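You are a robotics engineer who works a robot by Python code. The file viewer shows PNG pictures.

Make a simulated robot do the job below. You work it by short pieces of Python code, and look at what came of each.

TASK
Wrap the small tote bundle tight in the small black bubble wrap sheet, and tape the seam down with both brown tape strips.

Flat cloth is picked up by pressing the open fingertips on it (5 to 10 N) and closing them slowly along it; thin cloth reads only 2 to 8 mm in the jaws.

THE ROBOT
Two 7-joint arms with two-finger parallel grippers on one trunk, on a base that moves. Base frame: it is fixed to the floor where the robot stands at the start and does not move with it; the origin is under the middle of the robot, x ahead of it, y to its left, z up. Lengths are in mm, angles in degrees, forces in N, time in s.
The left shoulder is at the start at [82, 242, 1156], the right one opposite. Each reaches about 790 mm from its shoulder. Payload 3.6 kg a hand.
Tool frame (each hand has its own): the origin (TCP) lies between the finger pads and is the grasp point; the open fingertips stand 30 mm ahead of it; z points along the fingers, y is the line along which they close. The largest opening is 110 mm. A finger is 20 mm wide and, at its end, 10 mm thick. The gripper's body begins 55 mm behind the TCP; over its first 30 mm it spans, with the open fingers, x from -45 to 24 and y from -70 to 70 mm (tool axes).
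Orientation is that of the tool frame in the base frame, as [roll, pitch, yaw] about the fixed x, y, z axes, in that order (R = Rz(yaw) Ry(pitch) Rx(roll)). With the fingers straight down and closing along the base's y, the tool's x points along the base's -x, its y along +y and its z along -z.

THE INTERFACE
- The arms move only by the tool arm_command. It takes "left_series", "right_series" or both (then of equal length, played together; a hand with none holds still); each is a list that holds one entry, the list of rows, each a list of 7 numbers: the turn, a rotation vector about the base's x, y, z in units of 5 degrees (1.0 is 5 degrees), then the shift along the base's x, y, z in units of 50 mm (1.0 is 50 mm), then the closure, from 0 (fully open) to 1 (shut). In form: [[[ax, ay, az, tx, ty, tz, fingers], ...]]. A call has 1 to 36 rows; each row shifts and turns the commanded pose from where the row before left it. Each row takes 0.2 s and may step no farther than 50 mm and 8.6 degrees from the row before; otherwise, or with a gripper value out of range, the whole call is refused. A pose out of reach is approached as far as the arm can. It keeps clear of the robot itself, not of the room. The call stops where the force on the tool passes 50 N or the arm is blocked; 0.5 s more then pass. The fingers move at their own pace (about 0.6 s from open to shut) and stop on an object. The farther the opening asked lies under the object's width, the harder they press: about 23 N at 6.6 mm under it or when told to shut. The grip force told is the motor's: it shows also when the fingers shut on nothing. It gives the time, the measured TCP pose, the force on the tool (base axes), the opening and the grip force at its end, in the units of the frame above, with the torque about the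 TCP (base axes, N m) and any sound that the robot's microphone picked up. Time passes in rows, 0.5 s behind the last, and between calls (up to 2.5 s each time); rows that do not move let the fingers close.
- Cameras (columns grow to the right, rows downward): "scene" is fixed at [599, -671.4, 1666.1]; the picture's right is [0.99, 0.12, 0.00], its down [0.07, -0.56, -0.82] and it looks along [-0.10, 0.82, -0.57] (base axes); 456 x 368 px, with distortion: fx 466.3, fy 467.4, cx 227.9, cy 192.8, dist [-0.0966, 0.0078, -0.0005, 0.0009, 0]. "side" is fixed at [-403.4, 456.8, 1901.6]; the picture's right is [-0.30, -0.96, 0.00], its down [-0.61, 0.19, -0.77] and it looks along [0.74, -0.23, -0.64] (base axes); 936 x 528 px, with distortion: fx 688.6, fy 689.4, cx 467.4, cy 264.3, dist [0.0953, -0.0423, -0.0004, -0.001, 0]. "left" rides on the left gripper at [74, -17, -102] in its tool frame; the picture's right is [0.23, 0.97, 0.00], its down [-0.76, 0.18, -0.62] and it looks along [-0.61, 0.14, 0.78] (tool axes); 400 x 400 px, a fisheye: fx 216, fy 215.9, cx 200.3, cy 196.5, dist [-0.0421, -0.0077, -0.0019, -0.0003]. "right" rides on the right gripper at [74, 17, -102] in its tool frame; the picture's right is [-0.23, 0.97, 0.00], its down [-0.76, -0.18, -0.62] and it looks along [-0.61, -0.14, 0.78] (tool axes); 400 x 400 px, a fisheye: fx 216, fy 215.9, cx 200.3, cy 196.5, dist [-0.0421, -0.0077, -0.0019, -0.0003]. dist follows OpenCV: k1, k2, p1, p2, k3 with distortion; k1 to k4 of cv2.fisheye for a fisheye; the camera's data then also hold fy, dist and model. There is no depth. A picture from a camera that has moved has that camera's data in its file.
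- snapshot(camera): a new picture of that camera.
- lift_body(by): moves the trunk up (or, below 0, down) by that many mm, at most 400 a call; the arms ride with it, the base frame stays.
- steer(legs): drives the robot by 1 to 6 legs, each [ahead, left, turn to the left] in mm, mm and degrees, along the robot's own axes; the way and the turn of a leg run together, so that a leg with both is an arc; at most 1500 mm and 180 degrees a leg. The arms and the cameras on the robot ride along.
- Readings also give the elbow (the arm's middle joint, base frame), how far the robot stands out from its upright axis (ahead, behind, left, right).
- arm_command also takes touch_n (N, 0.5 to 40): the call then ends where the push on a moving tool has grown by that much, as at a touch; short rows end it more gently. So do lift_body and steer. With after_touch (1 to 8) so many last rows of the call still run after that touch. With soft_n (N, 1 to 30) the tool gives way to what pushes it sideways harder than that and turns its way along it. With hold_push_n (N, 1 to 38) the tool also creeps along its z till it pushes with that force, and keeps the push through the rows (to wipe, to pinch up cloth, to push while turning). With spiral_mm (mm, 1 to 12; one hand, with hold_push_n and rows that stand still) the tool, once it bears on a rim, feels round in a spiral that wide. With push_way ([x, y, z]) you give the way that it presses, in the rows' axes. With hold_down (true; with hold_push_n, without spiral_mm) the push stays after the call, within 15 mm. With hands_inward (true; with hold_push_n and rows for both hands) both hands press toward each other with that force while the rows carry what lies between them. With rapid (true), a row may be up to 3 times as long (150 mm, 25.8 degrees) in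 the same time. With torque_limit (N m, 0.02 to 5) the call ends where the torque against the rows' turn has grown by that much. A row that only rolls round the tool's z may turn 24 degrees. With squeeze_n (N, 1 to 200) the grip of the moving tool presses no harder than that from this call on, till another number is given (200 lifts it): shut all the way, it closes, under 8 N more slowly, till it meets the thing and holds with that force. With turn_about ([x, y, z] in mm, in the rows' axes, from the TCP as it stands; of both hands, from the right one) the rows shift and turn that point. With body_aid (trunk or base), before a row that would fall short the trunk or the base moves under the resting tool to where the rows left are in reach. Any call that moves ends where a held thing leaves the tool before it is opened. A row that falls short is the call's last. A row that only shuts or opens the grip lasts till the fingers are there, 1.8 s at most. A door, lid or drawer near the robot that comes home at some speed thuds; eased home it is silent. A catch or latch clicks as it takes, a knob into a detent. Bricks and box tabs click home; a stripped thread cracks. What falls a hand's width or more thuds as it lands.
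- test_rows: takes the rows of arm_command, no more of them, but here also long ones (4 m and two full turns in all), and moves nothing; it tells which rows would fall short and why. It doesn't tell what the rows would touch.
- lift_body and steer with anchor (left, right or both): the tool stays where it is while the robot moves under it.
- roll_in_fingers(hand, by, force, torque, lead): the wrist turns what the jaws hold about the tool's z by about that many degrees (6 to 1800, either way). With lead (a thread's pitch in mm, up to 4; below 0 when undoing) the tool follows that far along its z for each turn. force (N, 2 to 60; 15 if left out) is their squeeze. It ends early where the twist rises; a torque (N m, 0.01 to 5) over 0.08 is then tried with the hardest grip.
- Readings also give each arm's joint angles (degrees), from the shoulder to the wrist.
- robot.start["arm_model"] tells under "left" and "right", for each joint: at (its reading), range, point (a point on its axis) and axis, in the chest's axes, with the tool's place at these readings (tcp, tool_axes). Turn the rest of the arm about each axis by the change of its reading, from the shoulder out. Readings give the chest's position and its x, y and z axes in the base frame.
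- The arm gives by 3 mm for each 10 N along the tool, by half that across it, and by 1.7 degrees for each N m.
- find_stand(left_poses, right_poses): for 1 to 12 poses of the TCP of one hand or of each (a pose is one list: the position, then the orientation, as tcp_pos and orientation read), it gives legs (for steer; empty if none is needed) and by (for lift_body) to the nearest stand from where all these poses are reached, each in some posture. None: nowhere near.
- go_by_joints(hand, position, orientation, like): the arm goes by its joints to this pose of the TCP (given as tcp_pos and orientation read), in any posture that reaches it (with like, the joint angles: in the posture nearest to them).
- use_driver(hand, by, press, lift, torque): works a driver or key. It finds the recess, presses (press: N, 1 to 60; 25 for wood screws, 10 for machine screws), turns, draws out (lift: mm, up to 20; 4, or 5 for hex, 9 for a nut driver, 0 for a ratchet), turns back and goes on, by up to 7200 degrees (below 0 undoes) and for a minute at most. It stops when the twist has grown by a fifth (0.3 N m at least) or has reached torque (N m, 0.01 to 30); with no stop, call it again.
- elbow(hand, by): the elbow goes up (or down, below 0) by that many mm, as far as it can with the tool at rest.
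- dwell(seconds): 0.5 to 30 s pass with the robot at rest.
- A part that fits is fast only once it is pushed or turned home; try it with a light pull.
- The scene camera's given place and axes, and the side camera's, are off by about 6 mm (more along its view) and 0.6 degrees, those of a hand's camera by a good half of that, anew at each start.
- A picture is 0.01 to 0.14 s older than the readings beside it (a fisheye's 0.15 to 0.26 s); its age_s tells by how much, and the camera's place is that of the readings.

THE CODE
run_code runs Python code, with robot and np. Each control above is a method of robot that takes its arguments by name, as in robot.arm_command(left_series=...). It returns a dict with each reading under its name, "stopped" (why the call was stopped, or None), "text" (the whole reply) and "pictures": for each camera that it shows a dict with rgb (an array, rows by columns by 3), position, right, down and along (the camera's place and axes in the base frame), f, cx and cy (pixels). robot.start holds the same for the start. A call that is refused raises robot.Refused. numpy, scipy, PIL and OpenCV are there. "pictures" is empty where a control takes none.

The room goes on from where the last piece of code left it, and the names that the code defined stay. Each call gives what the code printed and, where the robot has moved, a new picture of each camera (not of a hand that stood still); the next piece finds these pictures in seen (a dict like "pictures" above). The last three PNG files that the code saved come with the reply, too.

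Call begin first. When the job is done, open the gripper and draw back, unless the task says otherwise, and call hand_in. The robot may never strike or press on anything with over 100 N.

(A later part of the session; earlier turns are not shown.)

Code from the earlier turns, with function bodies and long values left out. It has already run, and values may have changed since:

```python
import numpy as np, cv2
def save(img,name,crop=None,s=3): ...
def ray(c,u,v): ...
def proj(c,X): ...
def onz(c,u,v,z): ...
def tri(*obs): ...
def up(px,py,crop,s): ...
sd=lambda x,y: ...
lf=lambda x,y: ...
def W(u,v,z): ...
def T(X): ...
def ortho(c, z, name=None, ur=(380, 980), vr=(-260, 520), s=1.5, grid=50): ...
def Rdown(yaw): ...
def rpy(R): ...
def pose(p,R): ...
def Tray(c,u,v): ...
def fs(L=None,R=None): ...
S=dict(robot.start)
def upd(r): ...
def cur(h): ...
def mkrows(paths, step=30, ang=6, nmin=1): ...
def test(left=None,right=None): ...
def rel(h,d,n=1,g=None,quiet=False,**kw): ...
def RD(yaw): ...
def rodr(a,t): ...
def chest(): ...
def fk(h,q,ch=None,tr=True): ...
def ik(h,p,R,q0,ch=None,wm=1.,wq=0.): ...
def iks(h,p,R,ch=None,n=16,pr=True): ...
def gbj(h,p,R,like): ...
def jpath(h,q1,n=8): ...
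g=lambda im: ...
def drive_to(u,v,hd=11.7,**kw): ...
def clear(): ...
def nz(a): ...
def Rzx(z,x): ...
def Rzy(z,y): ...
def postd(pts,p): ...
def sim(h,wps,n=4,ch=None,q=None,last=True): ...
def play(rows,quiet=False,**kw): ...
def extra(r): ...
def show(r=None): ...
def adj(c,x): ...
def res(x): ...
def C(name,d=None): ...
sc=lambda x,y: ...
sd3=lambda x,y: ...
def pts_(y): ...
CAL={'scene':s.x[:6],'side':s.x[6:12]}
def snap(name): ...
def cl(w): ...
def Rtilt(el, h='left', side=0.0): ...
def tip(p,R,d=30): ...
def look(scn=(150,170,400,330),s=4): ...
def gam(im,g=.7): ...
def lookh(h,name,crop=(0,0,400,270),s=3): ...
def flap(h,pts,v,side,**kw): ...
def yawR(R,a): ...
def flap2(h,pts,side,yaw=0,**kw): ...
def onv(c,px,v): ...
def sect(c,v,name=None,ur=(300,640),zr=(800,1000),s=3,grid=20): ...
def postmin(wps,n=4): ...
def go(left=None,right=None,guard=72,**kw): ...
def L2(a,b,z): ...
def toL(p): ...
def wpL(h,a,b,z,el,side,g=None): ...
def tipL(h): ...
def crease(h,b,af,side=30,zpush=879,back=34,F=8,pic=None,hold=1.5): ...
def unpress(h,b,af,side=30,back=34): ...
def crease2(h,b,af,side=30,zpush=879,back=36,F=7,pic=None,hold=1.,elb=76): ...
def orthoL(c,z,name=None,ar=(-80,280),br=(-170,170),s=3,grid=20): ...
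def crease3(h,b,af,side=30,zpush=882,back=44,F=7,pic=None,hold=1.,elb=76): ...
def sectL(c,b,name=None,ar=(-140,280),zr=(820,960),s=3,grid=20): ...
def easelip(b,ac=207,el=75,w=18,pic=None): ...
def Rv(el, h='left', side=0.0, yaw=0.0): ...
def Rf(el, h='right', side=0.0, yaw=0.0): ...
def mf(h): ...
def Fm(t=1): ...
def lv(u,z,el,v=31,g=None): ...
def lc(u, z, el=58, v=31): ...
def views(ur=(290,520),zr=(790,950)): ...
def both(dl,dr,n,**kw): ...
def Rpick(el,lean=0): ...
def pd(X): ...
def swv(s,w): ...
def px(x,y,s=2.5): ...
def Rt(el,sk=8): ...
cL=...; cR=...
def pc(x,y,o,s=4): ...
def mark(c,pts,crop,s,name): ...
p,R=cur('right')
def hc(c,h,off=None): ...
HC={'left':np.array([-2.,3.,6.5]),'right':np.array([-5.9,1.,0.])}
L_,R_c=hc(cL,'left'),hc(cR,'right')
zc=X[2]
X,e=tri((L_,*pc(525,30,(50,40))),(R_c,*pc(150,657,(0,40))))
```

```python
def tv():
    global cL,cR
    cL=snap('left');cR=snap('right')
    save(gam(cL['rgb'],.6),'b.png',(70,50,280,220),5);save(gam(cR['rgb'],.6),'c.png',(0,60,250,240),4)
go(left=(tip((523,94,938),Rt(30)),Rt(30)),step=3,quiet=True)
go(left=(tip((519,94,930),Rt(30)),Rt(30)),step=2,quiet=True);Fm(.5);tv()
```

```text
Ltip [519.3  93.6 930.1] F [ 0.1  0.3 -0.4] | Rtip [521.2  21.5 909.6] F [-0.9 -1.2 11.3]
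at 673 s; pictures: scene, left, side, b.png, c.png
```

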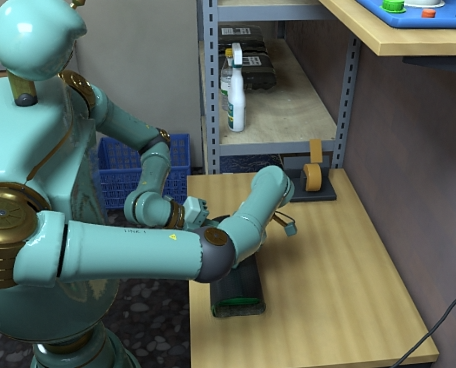

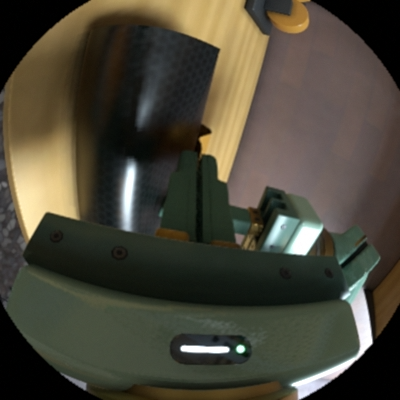

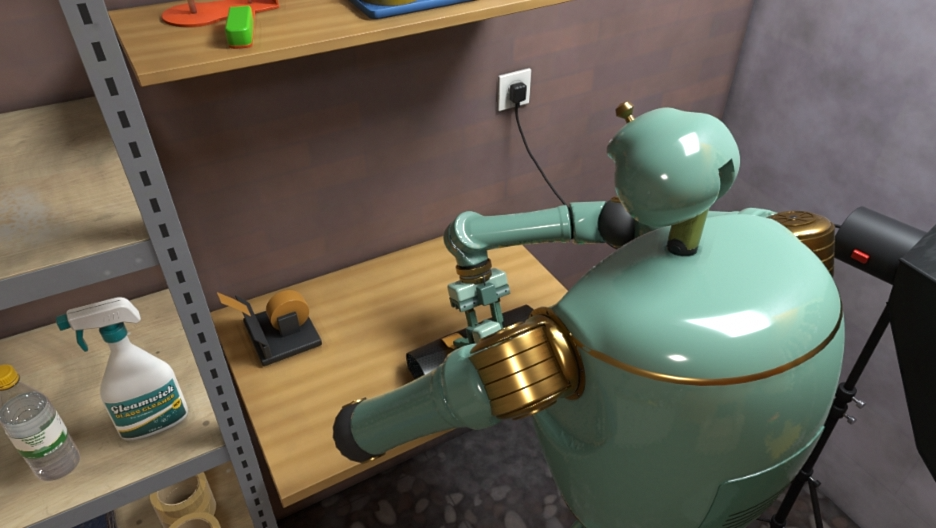

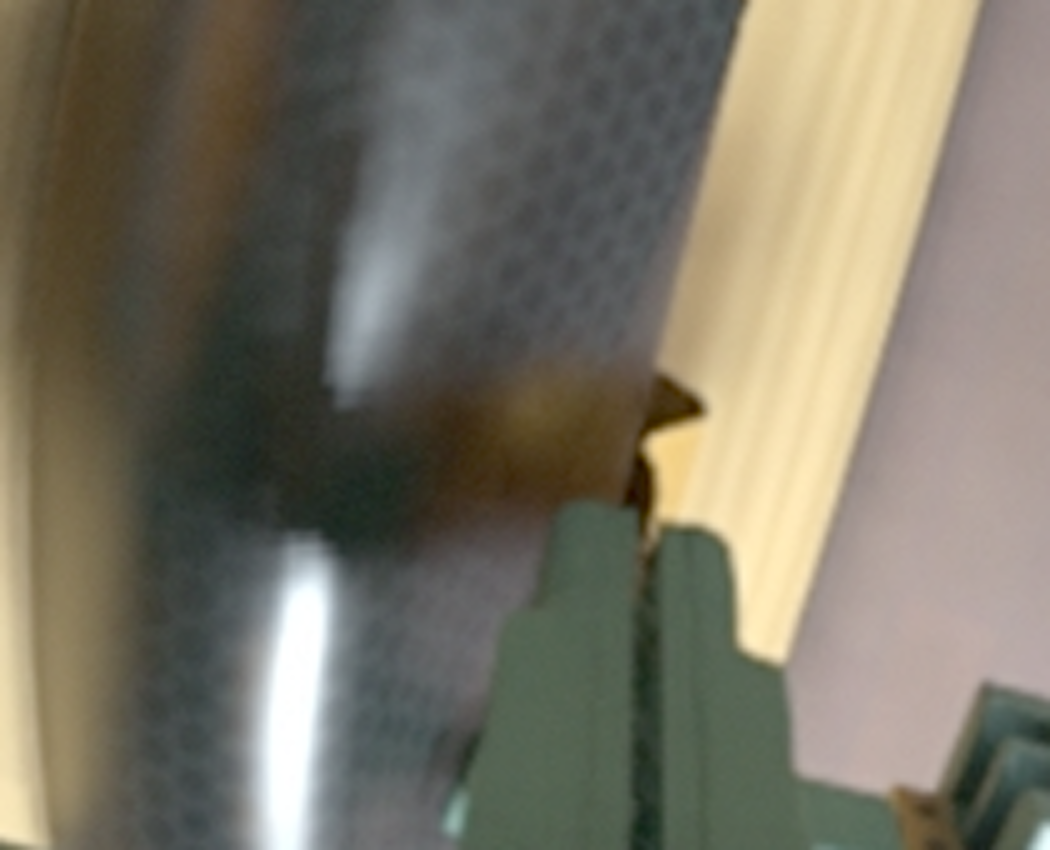

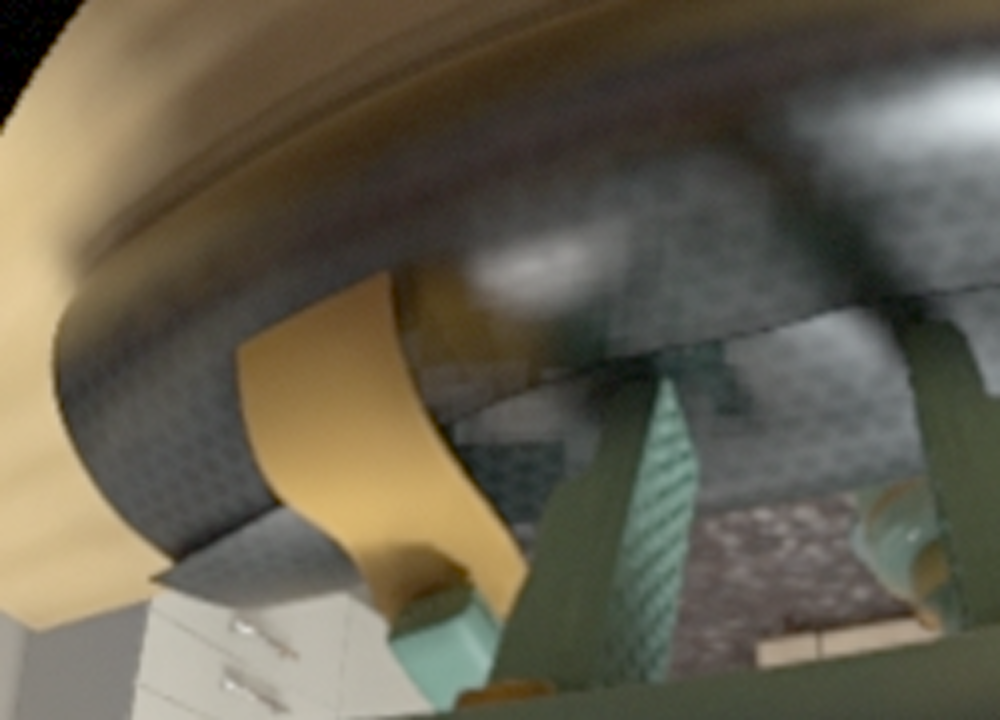

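```python
R_c=hc(cR,'right')
for z in (900,904,908): print(z,T(onz(R_c,*pc(237,347,(0,60)),z)).round(1),T(onz(R_c,*pc(390,270,(0,60)),z)).round(1))
go(left=(tip((513,94,928),Rt(30)),Rt(30)),step=2,quiet=True);Fm(.5)
go(left=(tip((510,94,921),Rt(29)),Rt(29)),step=2,quiet=True);Fm(.5);tv()
```

```text
900 [566.  114.4 900. ] [567.7  76.3 900. ]
904 [568.9 109.9 904. ] [570.6  73.4 904. ]
908 [571.8 105.5 908. ] [573.4  70.5 908. ]
Ltip [512.8  92.4 929.3] F [ 0.5  0.4 -0.1] | Rtip [521.2  21.5 909.6] F [-0.7 -1.4 11.2]
Ltip [510.3  94.2 919.7] F [ 0.4 -0.4 -0.4] | Rtip [521.2  21.5 909.6] F [-1.  -1.3 11.4]
at 677 s; pictures: scene, left, side, b.png, c.png
```

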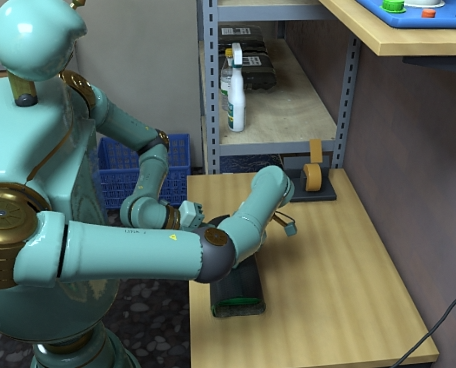

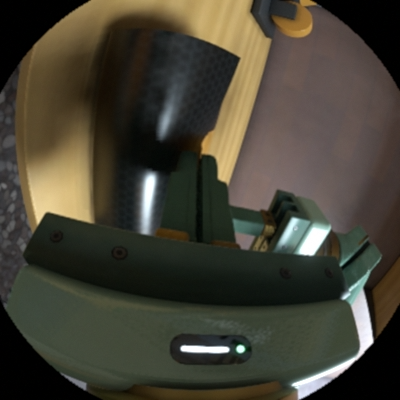

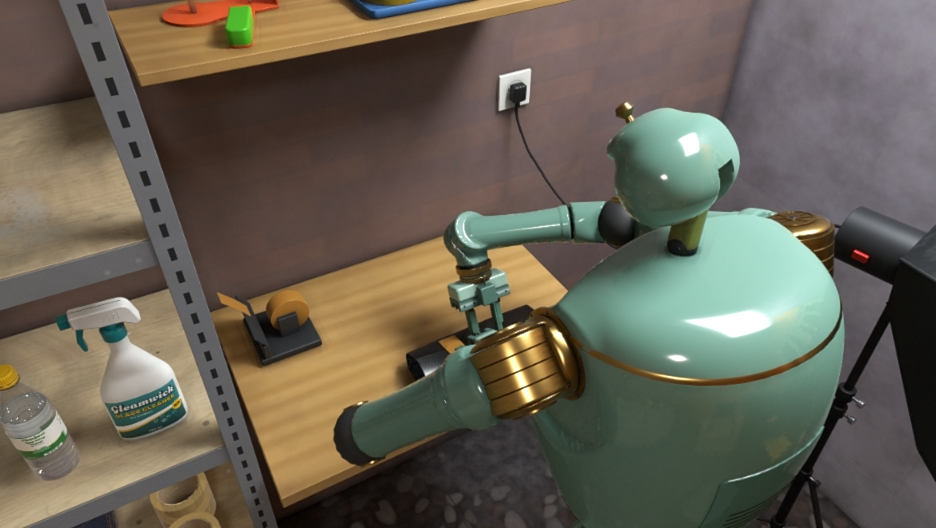

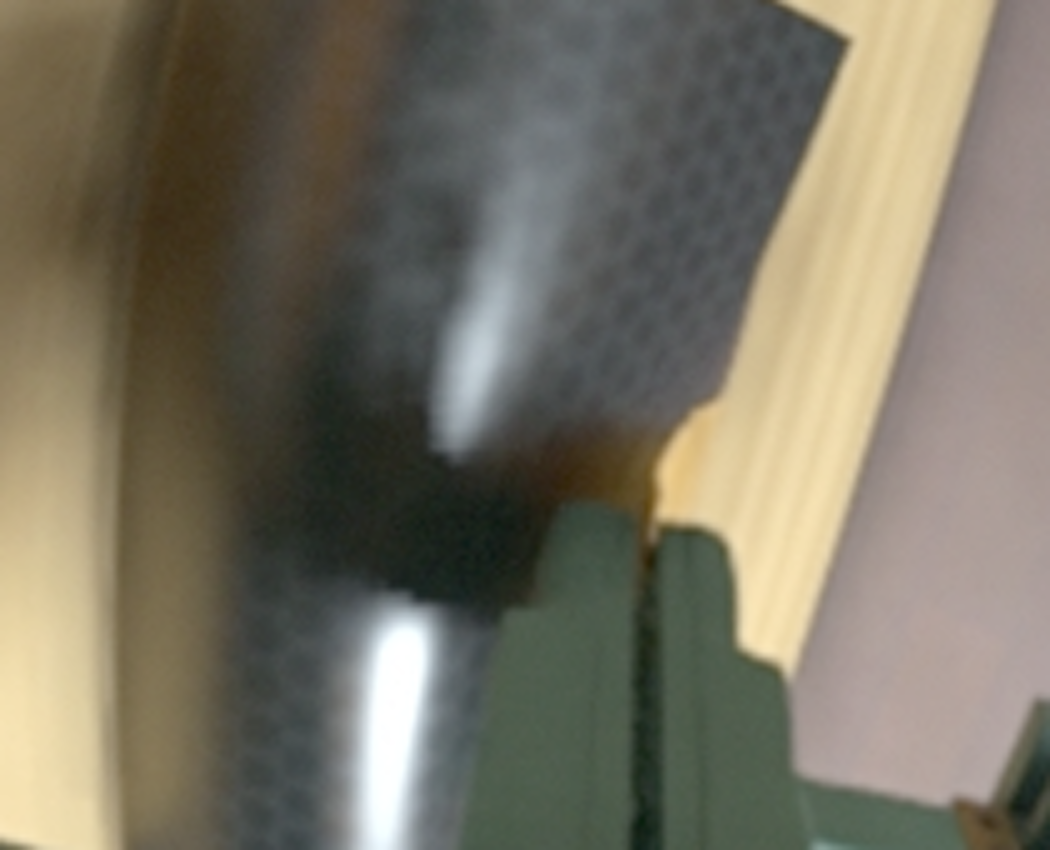

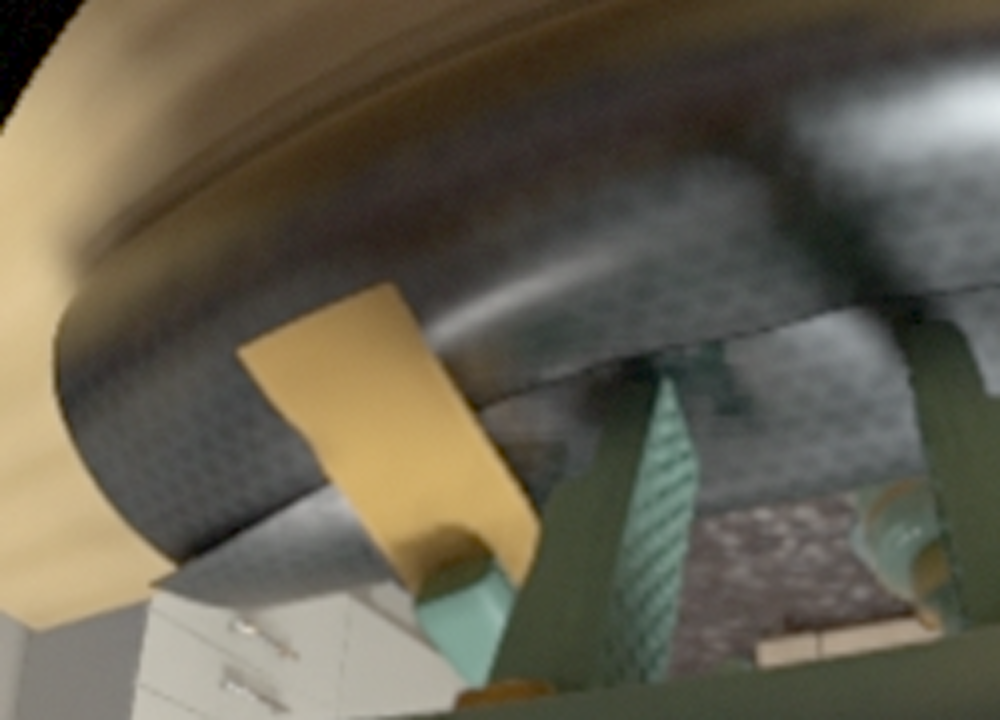

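```python
rel('left',(-1.5,0,-2),3,quiet=True)
rel('left',(0,0,0),5,hold_push_n=2.5,push_way=[0,0,-1],quiet=True);Fm(.5)
tv();import shutil;shutil.copy('c.png','a.png')
# open by 10 mm while keeping the lower finger where it is
p,R=cur('left');d=T(R[:,1]*5)
rel('left',tuple(d+np.array([0,0,1.])),3,g=cl(11),quiet=True);rel('left',(0,0,0),2,quiet=True);Fm(.5);print(S['left_grip_width'])
tv()
```

```text
Ltip [510.1  94.7 915.4] F [0.5 0.4 2.3] | Rtip [521.1  21.5 909.5] F [-0.6 -1.1 11.2]
Ltip [512.4  94.4 921. ] F [-0.1  0.2  0.1] | Rtip [521.2  21.5 909.6] F [-0.6 -1.3 11.1]
10.5
at 681 s; pictures: scene, left, side, a.png, b.png, c.png
```

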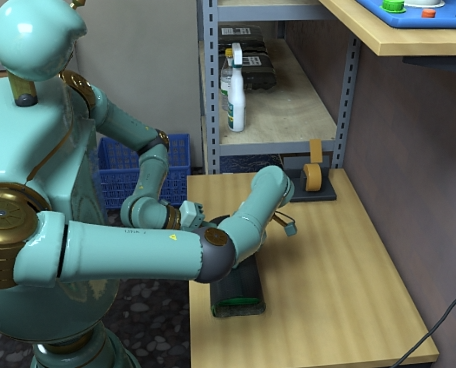

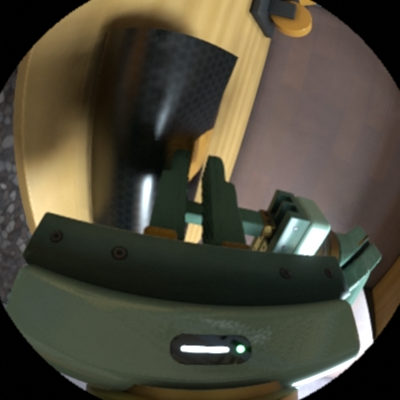

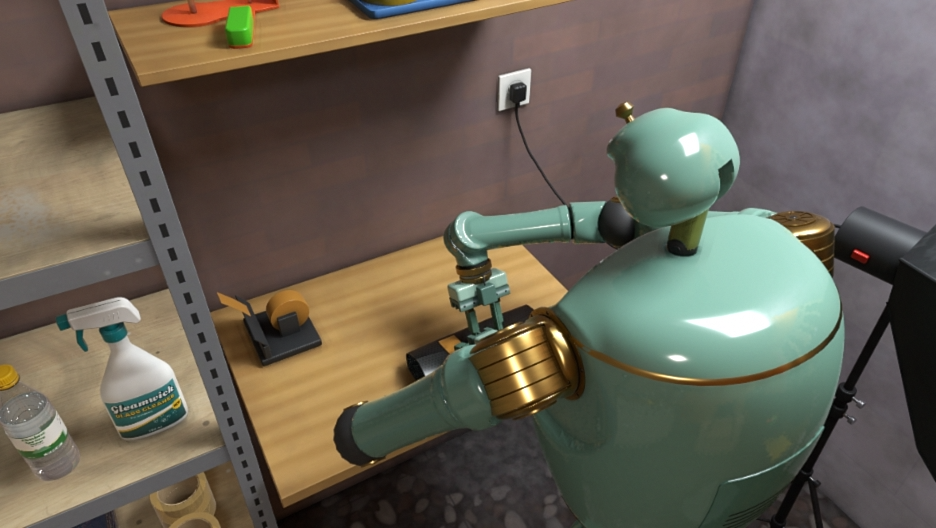

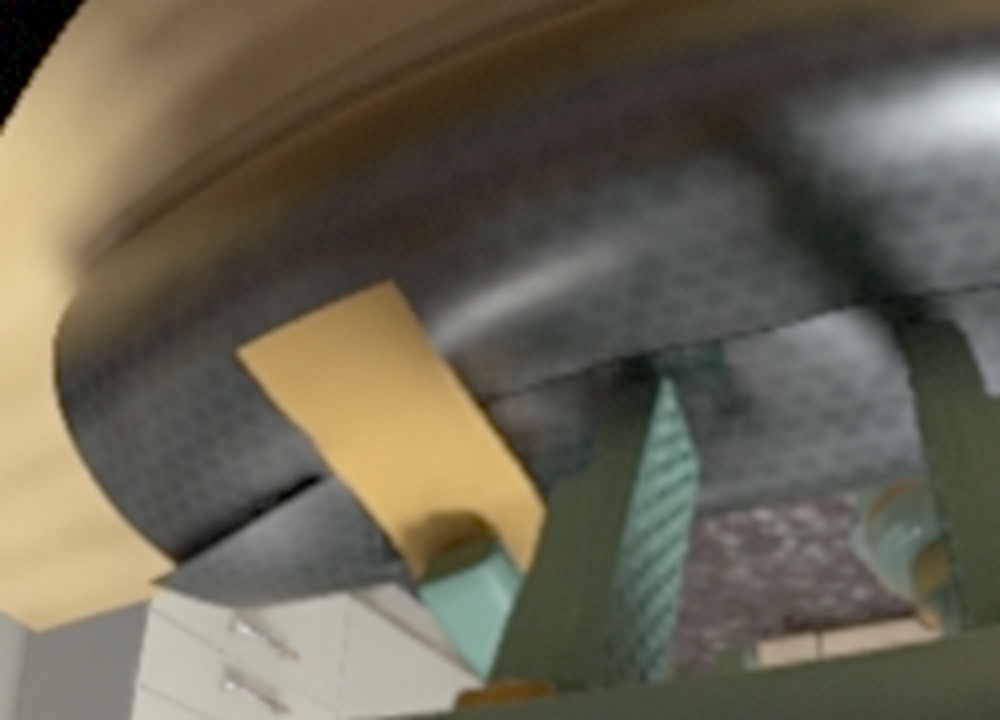

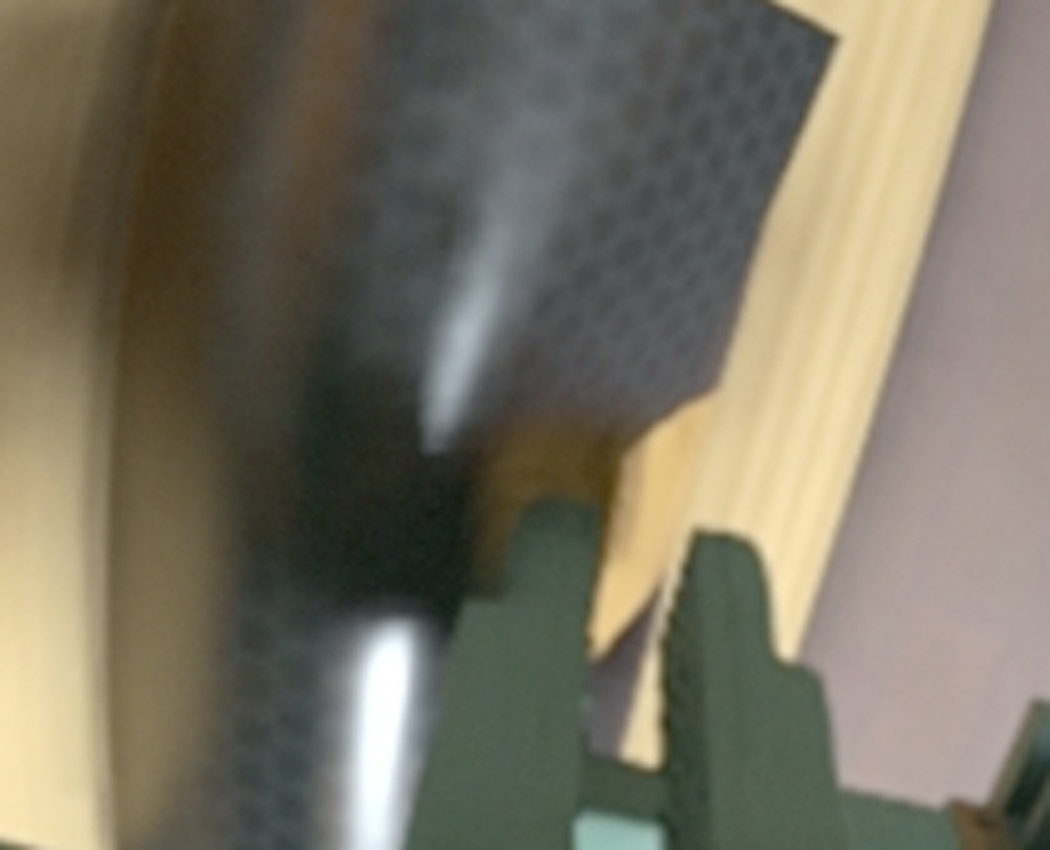

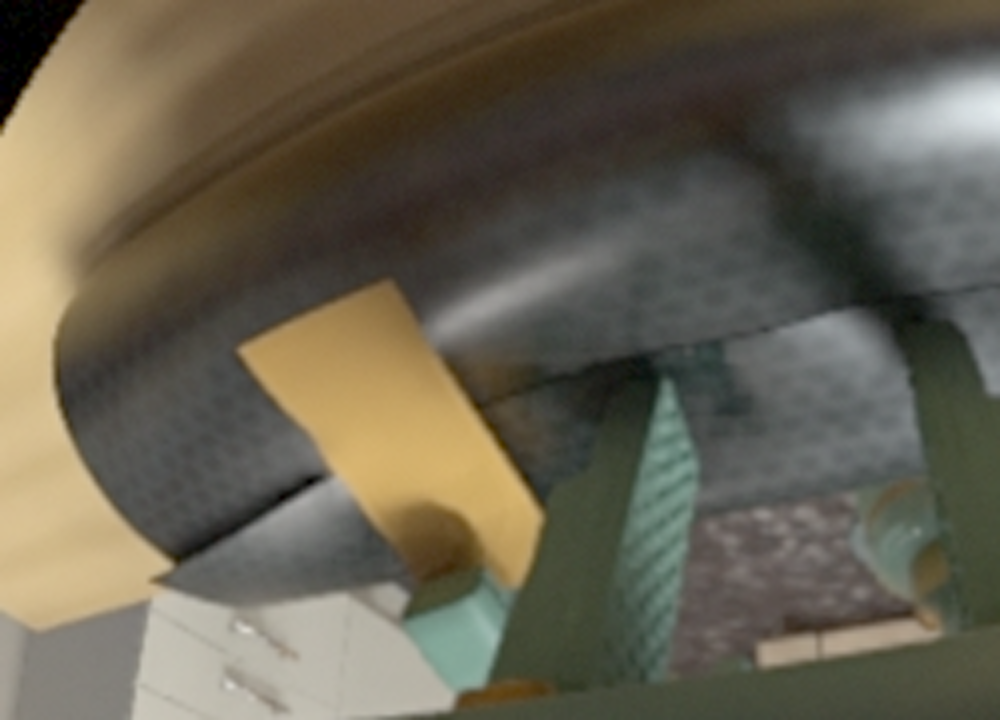

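```python
rel('left',(-6,0,1),4,quiet=True);Fm(.5);tv();shutil.copy('c.png','a.png')
if abs(T(S['left_mean force'])[0])<2:
    rel('left',(-16,0,1),8,quiet=True);Fm(.5);tv()
```

```text
Ltip [505.   94.5 920.8] F [ 1.6 -0.1  0.1] | Rtip [521.1  21.5 909.6] F [-1.5 -1.  10.9]
Ltip [494.   94.9 921.4] F [ 0.1 -0.1  0.4] | Rtip [521.2  21.5 909.6] F [-0.3 -0.9 10.3]
at 685 s; pictures: scene, left, side, a.png, b.png, c.png
```

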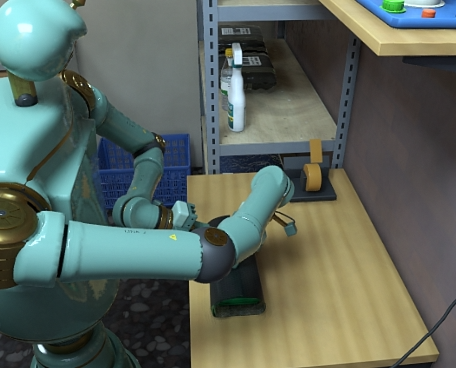

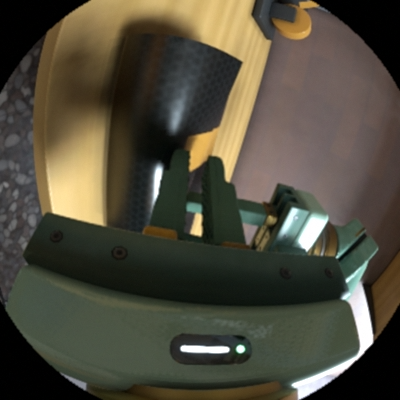

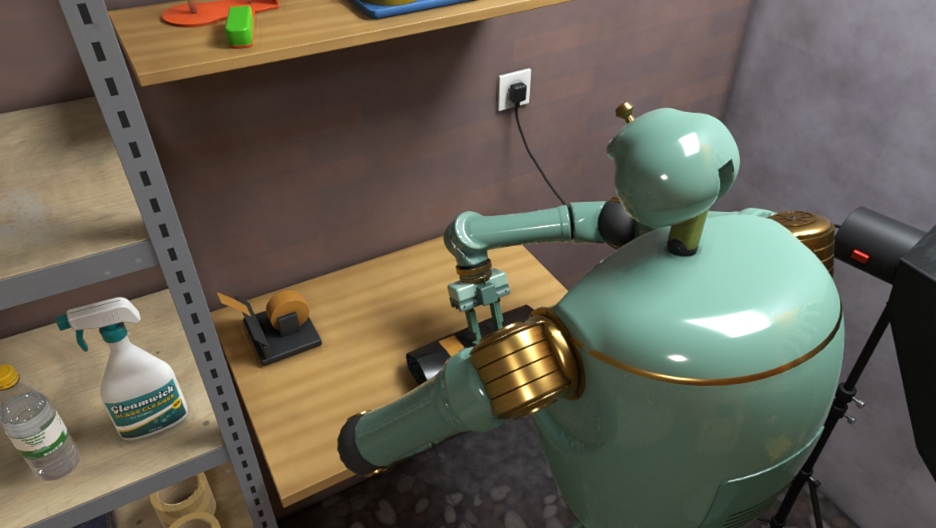

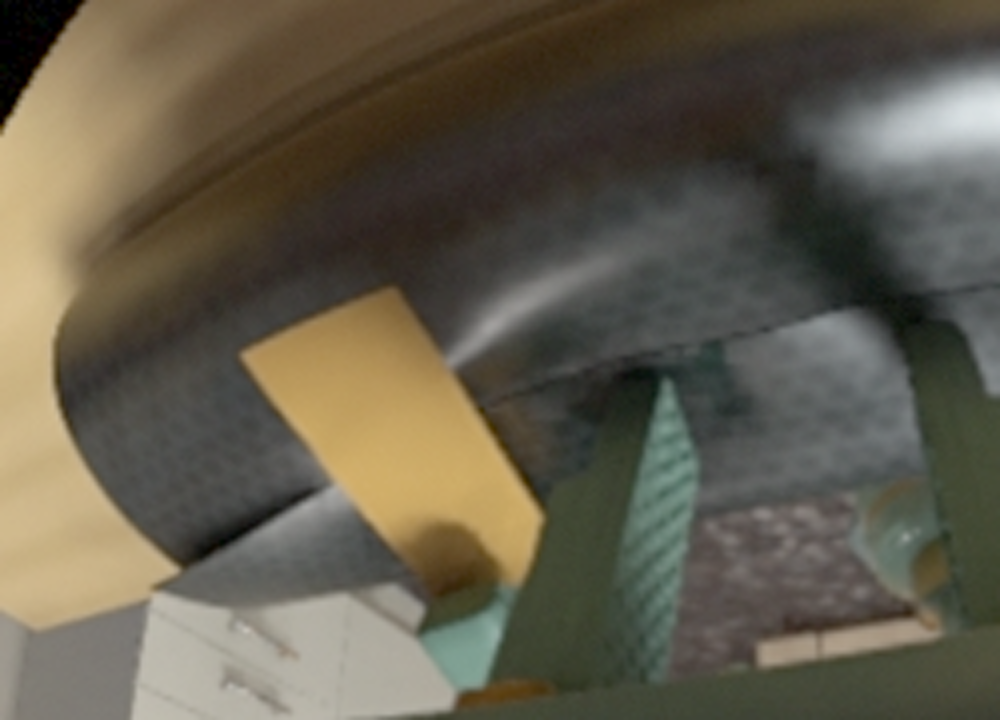

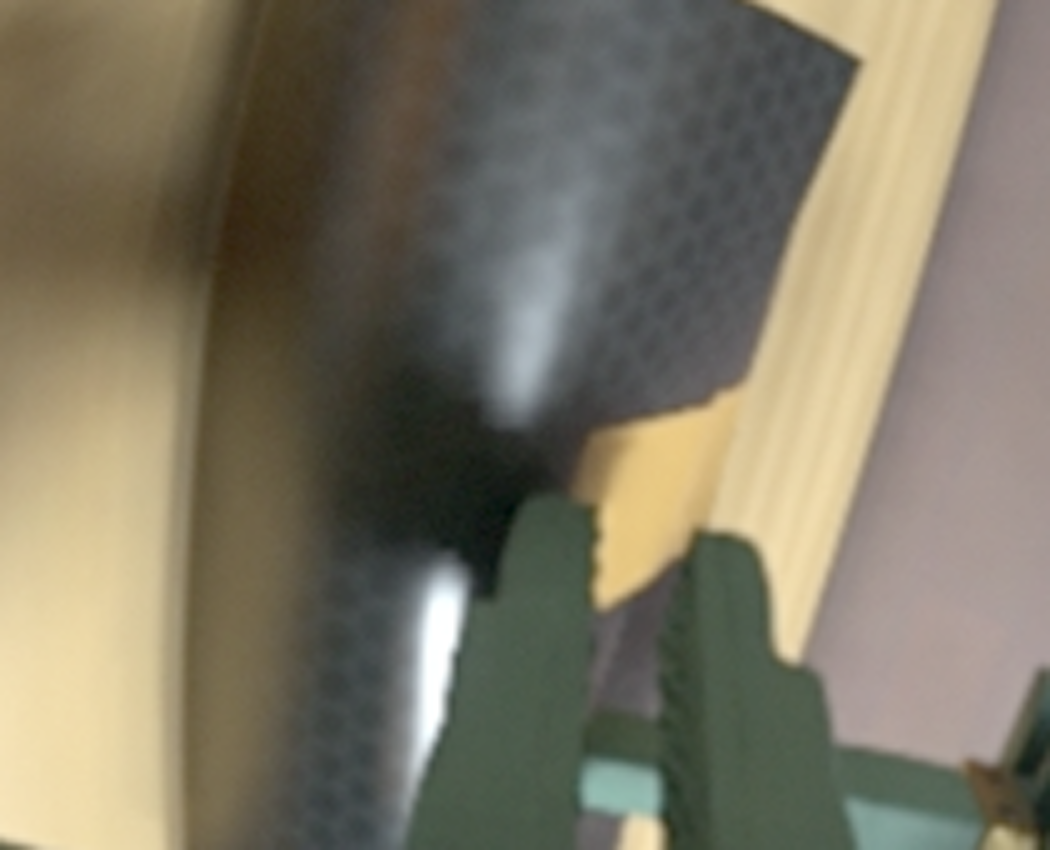

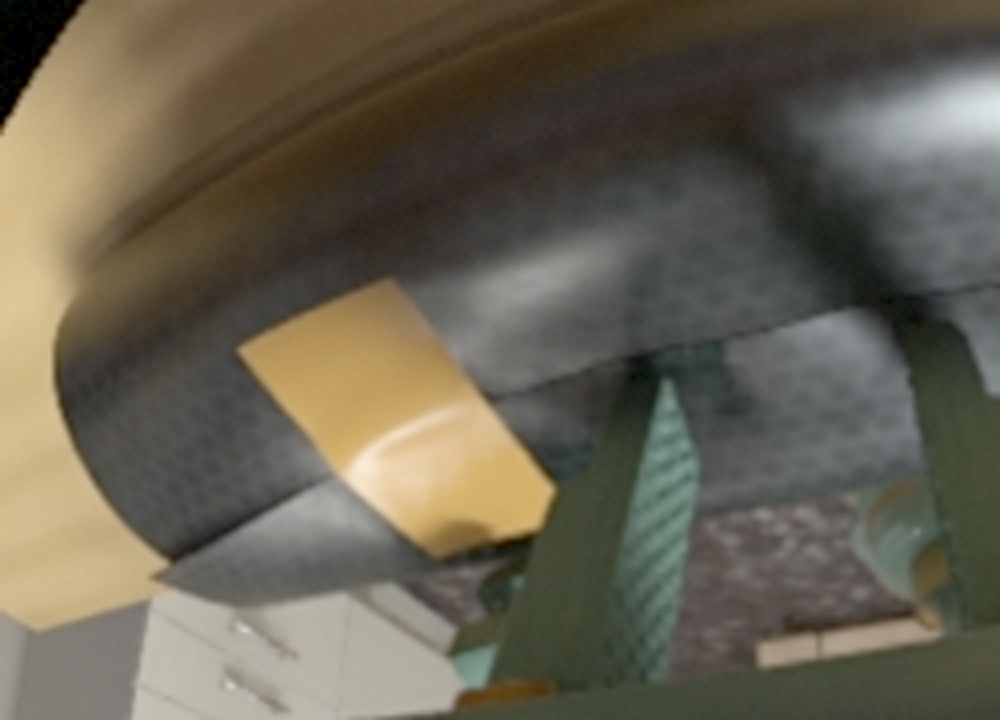

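```python
Rs=Rtilt(90,'left',50)
w=[(tip((485,100,945),Rt(32)),Rt(32),1.),(tip((505,120,950),Rtilt(60,'left',35)),Rtilt(60,'left',35)),(tip((523,95,930),Rs),Rs)]
sim('left',w);r=test(left=w+[(tip((560,76,910),Rs),Rs)])
def press(u,v,R,off,F=9,zh=914,h='left',n=5,z1=None):
    # off: contact point minus fingertip centre (u,v,z)
    t=np.array([u,v,zh])-np.array(off)
    go(**{h:(tip(tuple(t),R),R)},step=10,quiet=True)
    r=rel(h,(0,0,0),n,hold_push_n=F,push_way=[0,0,-1],quiet=True)
    p,Rr=cur(h);f=T(r.get(h+'_mean force',r[h+'_force']));print('pressed',(T(p+30*Rr[:,2])+off).round(1),f.round(1),r['stopped'] or '')
    rel(h,(0,0,9),2,quiet=True)
if 'every row' in r['text']:
    go(left=w,step=12,ang=6,quiet=True);clear()
    off=np.array([0,6.4,-7.7])
    for u in (523,547):
        for v in (94,83,105): press(u,v,Rs,off)
    Fm(.5);tv()
```

```text
l [460.  96. 961.] err 0.0 margin 5 post 250 elb [198. 325. 971.] wrist [ 300.   69. 1060.] [   8   29  -60  139   -1 -115    8]
l [493. 137. 971.] err 5.9 margin 1 post 230 elb [ 211.  449. 1075.] wrist [ 415.  246. 1106.] [ 10  56 -26 134  74 -65 -34]
l [523. 118. 949.] err 0.0 margin 16 post 181 elb [ 278.  418. 1062.] wrist [ 523.  264. 1071.] [ 28  48 -36 107 116 -79 -38]
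left hand would fall short: row 1 (row 1: the arm would meet the robot's body; short by 27.0 mm and 3.0 degrees; another posture of the arm reaches the last pose; with body_aid the robot looks for a place from which the rows are in reach)
at 685 s; pictures: scene, side
```

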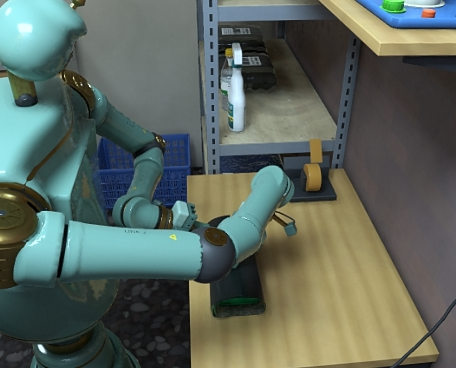

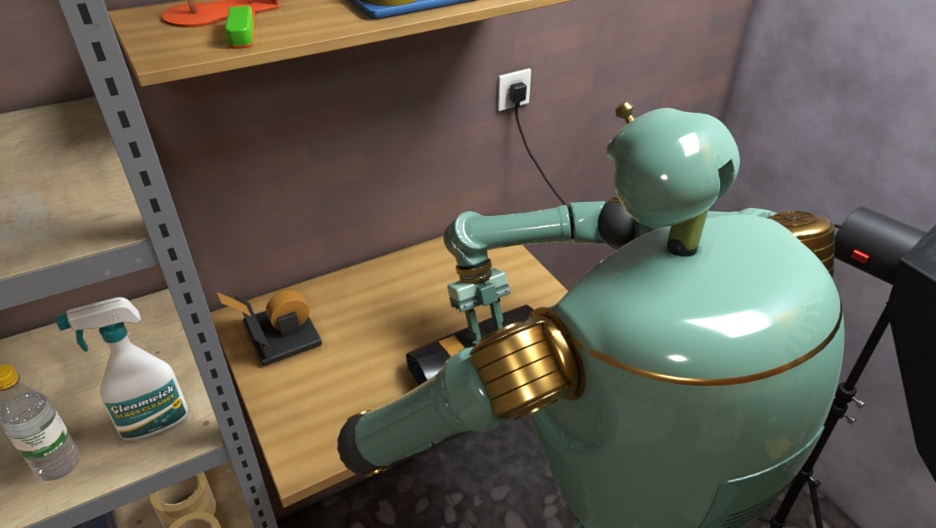

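```python
w=[(tip((498,98,938),Rt(35)),Rt(35)),(tip((525,140,948),Rt(45)),Rt(45),1.),(tip((545,140,948),Rtilt(70,'left',30)),Rtilt(70,'left',30)),(tip((525,100,932),Rs),Rs)]
sim('left',w);r=test(left=w+[(tip((560,76,910),Rs),Rs)])
if 'every row' in r['text']:
    go(left=w,step=12,ang=6,quiet=True);clear()
    off=np.array([0,6.4,-7.7])
    for u in (523,547):
        for v in (94,83,105): press(u,v,Rs,off)
    Fm(.5);tv()
```

```text
l [474.  94. 955.] err 0.0 margin 7 post 247 elb [212. 319. 970.] wrist [ 320.   67. 1063.] [  10   28  -58  137    5 -117    7]
l [504. 136. 969.] err 0.0 margin 5 post 343 elb [190. 281. 954.] wrist [ 371.  109. 1102.] [   4   19  -33  139   22 -118  -15]
l [536. 155. 972.] err 0.0 margin 5 post 207 elb [ 255.  413. 1045.] wrist [ 480.  250. 1127.] [ 20  46 -23 123  90 -91 -27]
l [525. 123. 951.] err 0.0 margin 25 post 184 elb [ 273.  409. 1049.] wrist [ 525.  269. 1073.] [ 26  46 -31 107 116 -84 -36]
every row is in reach
 post dist (axis) 148.0
 right min v -287.0
pressed [520.1  95.2 905. ] [-0.2  0.3  1.8] 
pressed [524.3  82.9 904.2] [-0.4  0.2  2.3] 
pressed [521.1 104.4 905.1] [-0.1  0.2  2.3] 
pressed [547.4  93.7 903.3] [-0.1  0.2  2.1] 
pressed [545.3  82.6 901.9] [-0.   0.1  2.3] 
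pressed [547.4 103.8 902. ] [-0.4  0.4  2.6] 
Ltip [547.2  96.8 915.5] F [ 0.  -0.1  0.1] | Rtip [521.3  21.6 909.6] F [-0.8 -0.9 10.6]
at 708 s; pictures: scene, left, side, b.png, c.png
```

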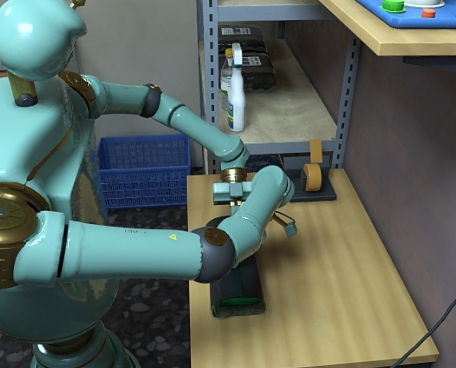

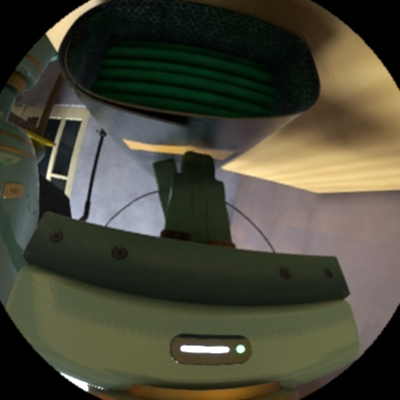

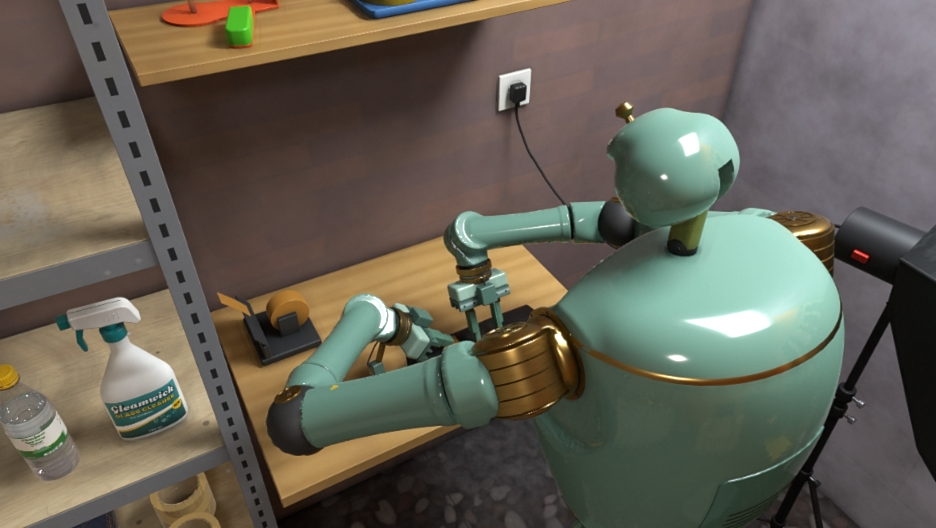

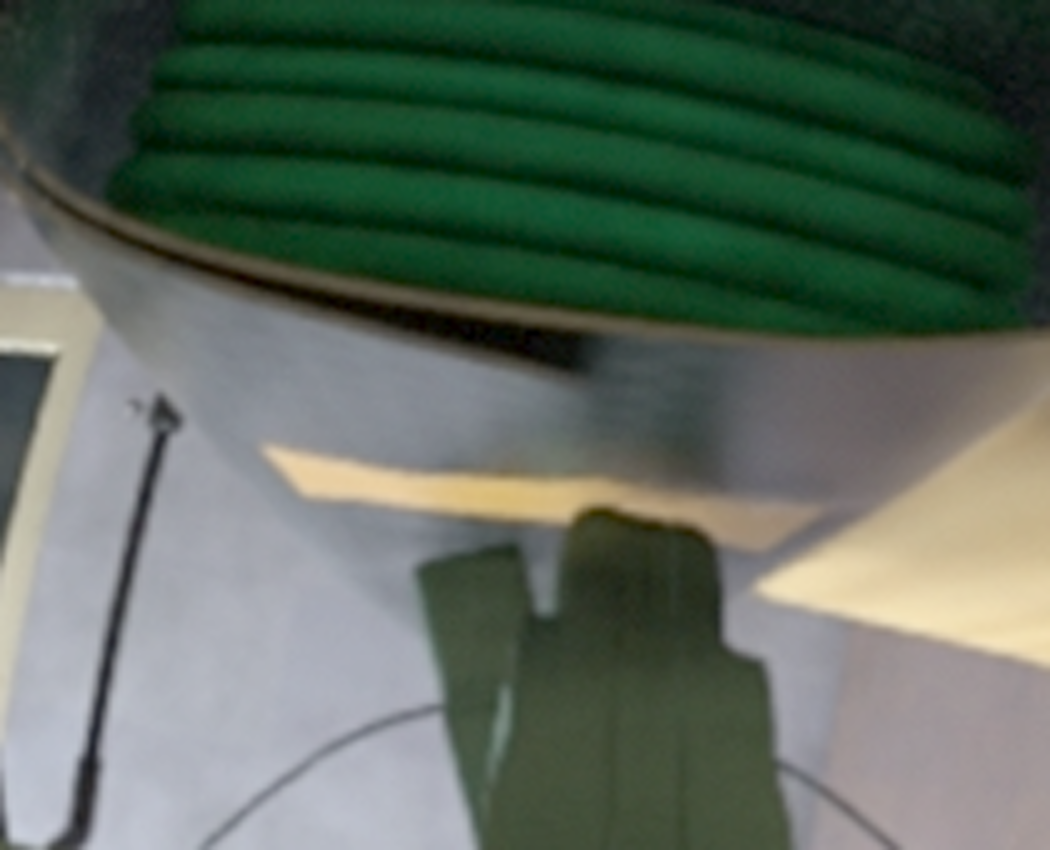

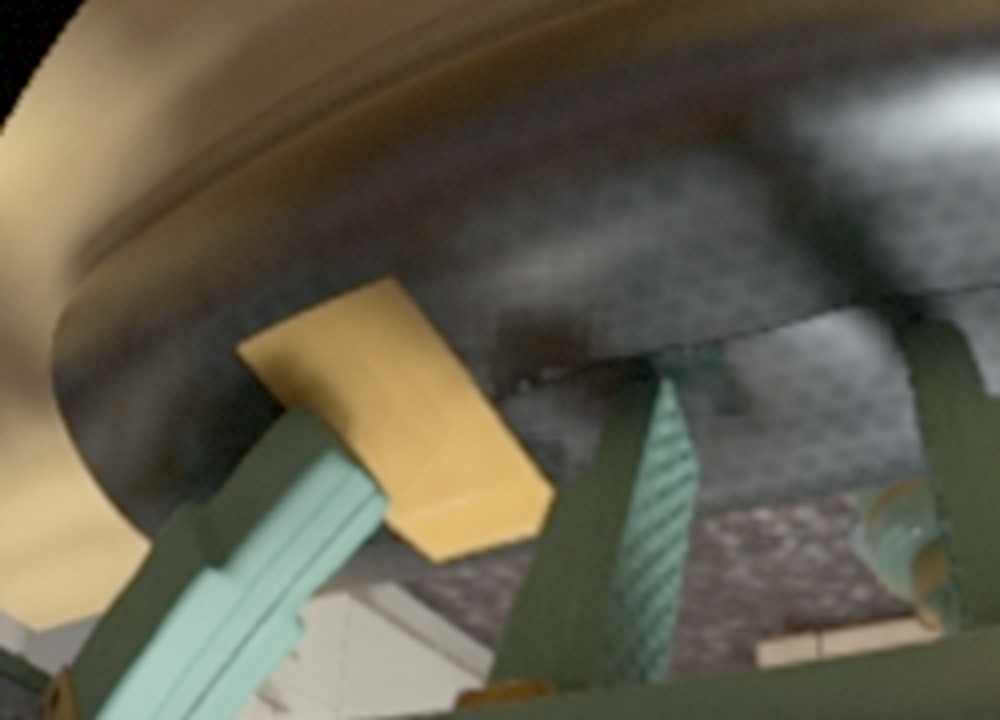

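```python
def press(u,v,R,off,F=10,zh=911,h='left',n=7):
    t=np.array([u,v,zh])-np.array(off)
    go(**{h:(tip(tuple(t),R),R)},step=10,quiet=True)
    r=rel(h,(0,0,0),n,hold_push_n=F,push_way=[0,0,-1],quiet=True)
    p,Rr=cur(h);f=T(r[h+'_force']);print('pressed',(T(p+30*Rr[:,2])+off).round(1),f.round(1),r['stopped'] or '')
    rel(h,(0,0,11),2,quiet=True)
for u,vs in ((559,(104,94,84)),(546,(84,94,104)),(523,(104,94,84)),(507,(84,94,104))):
    for v in vs: press(u,v,Rs,off)
go(left=(tip((528,130,925),Rs),Rs),step=10,quiet=True);Fm(.5)
c=hc(snap('left'),'left');save(gam(c['rgb'],.55),'a.png',(20,0,380,220),3);sect(c,171,'b.png',ur=(440,620),zr=(835,945),s=5.5,grid=10)
save(gam(snap('right')['rgb'],.6),'c.png',(0,60,400,240),2.6)
```

```text
pressed [557.9 103.  901.3] [-2.   0.9 10.5] 
pressed [559.5  93.2 902.1] [-1.5  0.4 11.1] 
pressed [557.9  83.1 902. ] [-1.  -0.4  8.8] 
pressed [545.6  86.  902.2] [-2.4  1.6  9.9] 
pressed [543.7  92.  901.9] [-1.8  1.6 10.6] 
pressed [547.7 104.8 901.7] [-1.8  1.9 10. ] 
pressed [524.1 104.9 904.3] [-1.5  2.  10.8] 
pressed [523.7  95.2 904.3] [-2.   0.6 10.3] 
pressed [522.3  84.1 904.5] [-1.4  1.   9.4] 
pressed [507.3  84.9 904.7] [-2.   1.5  9.8] 
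pressed [506.   95.4 905.4] [-0.   0.3 10.7] 
pressed [506.6 104.8 905. ] [-1.9  0.9  9.9] 
Ltip [529.5 130.8 927.2] F [ 0.  -0.2 -0. ] | Rtip [521.4  21.7 909.5] F [-0.8 -1.8 11.6]
at 747 s; pictures: scene, left, side, a.png, b.png, c.png
```

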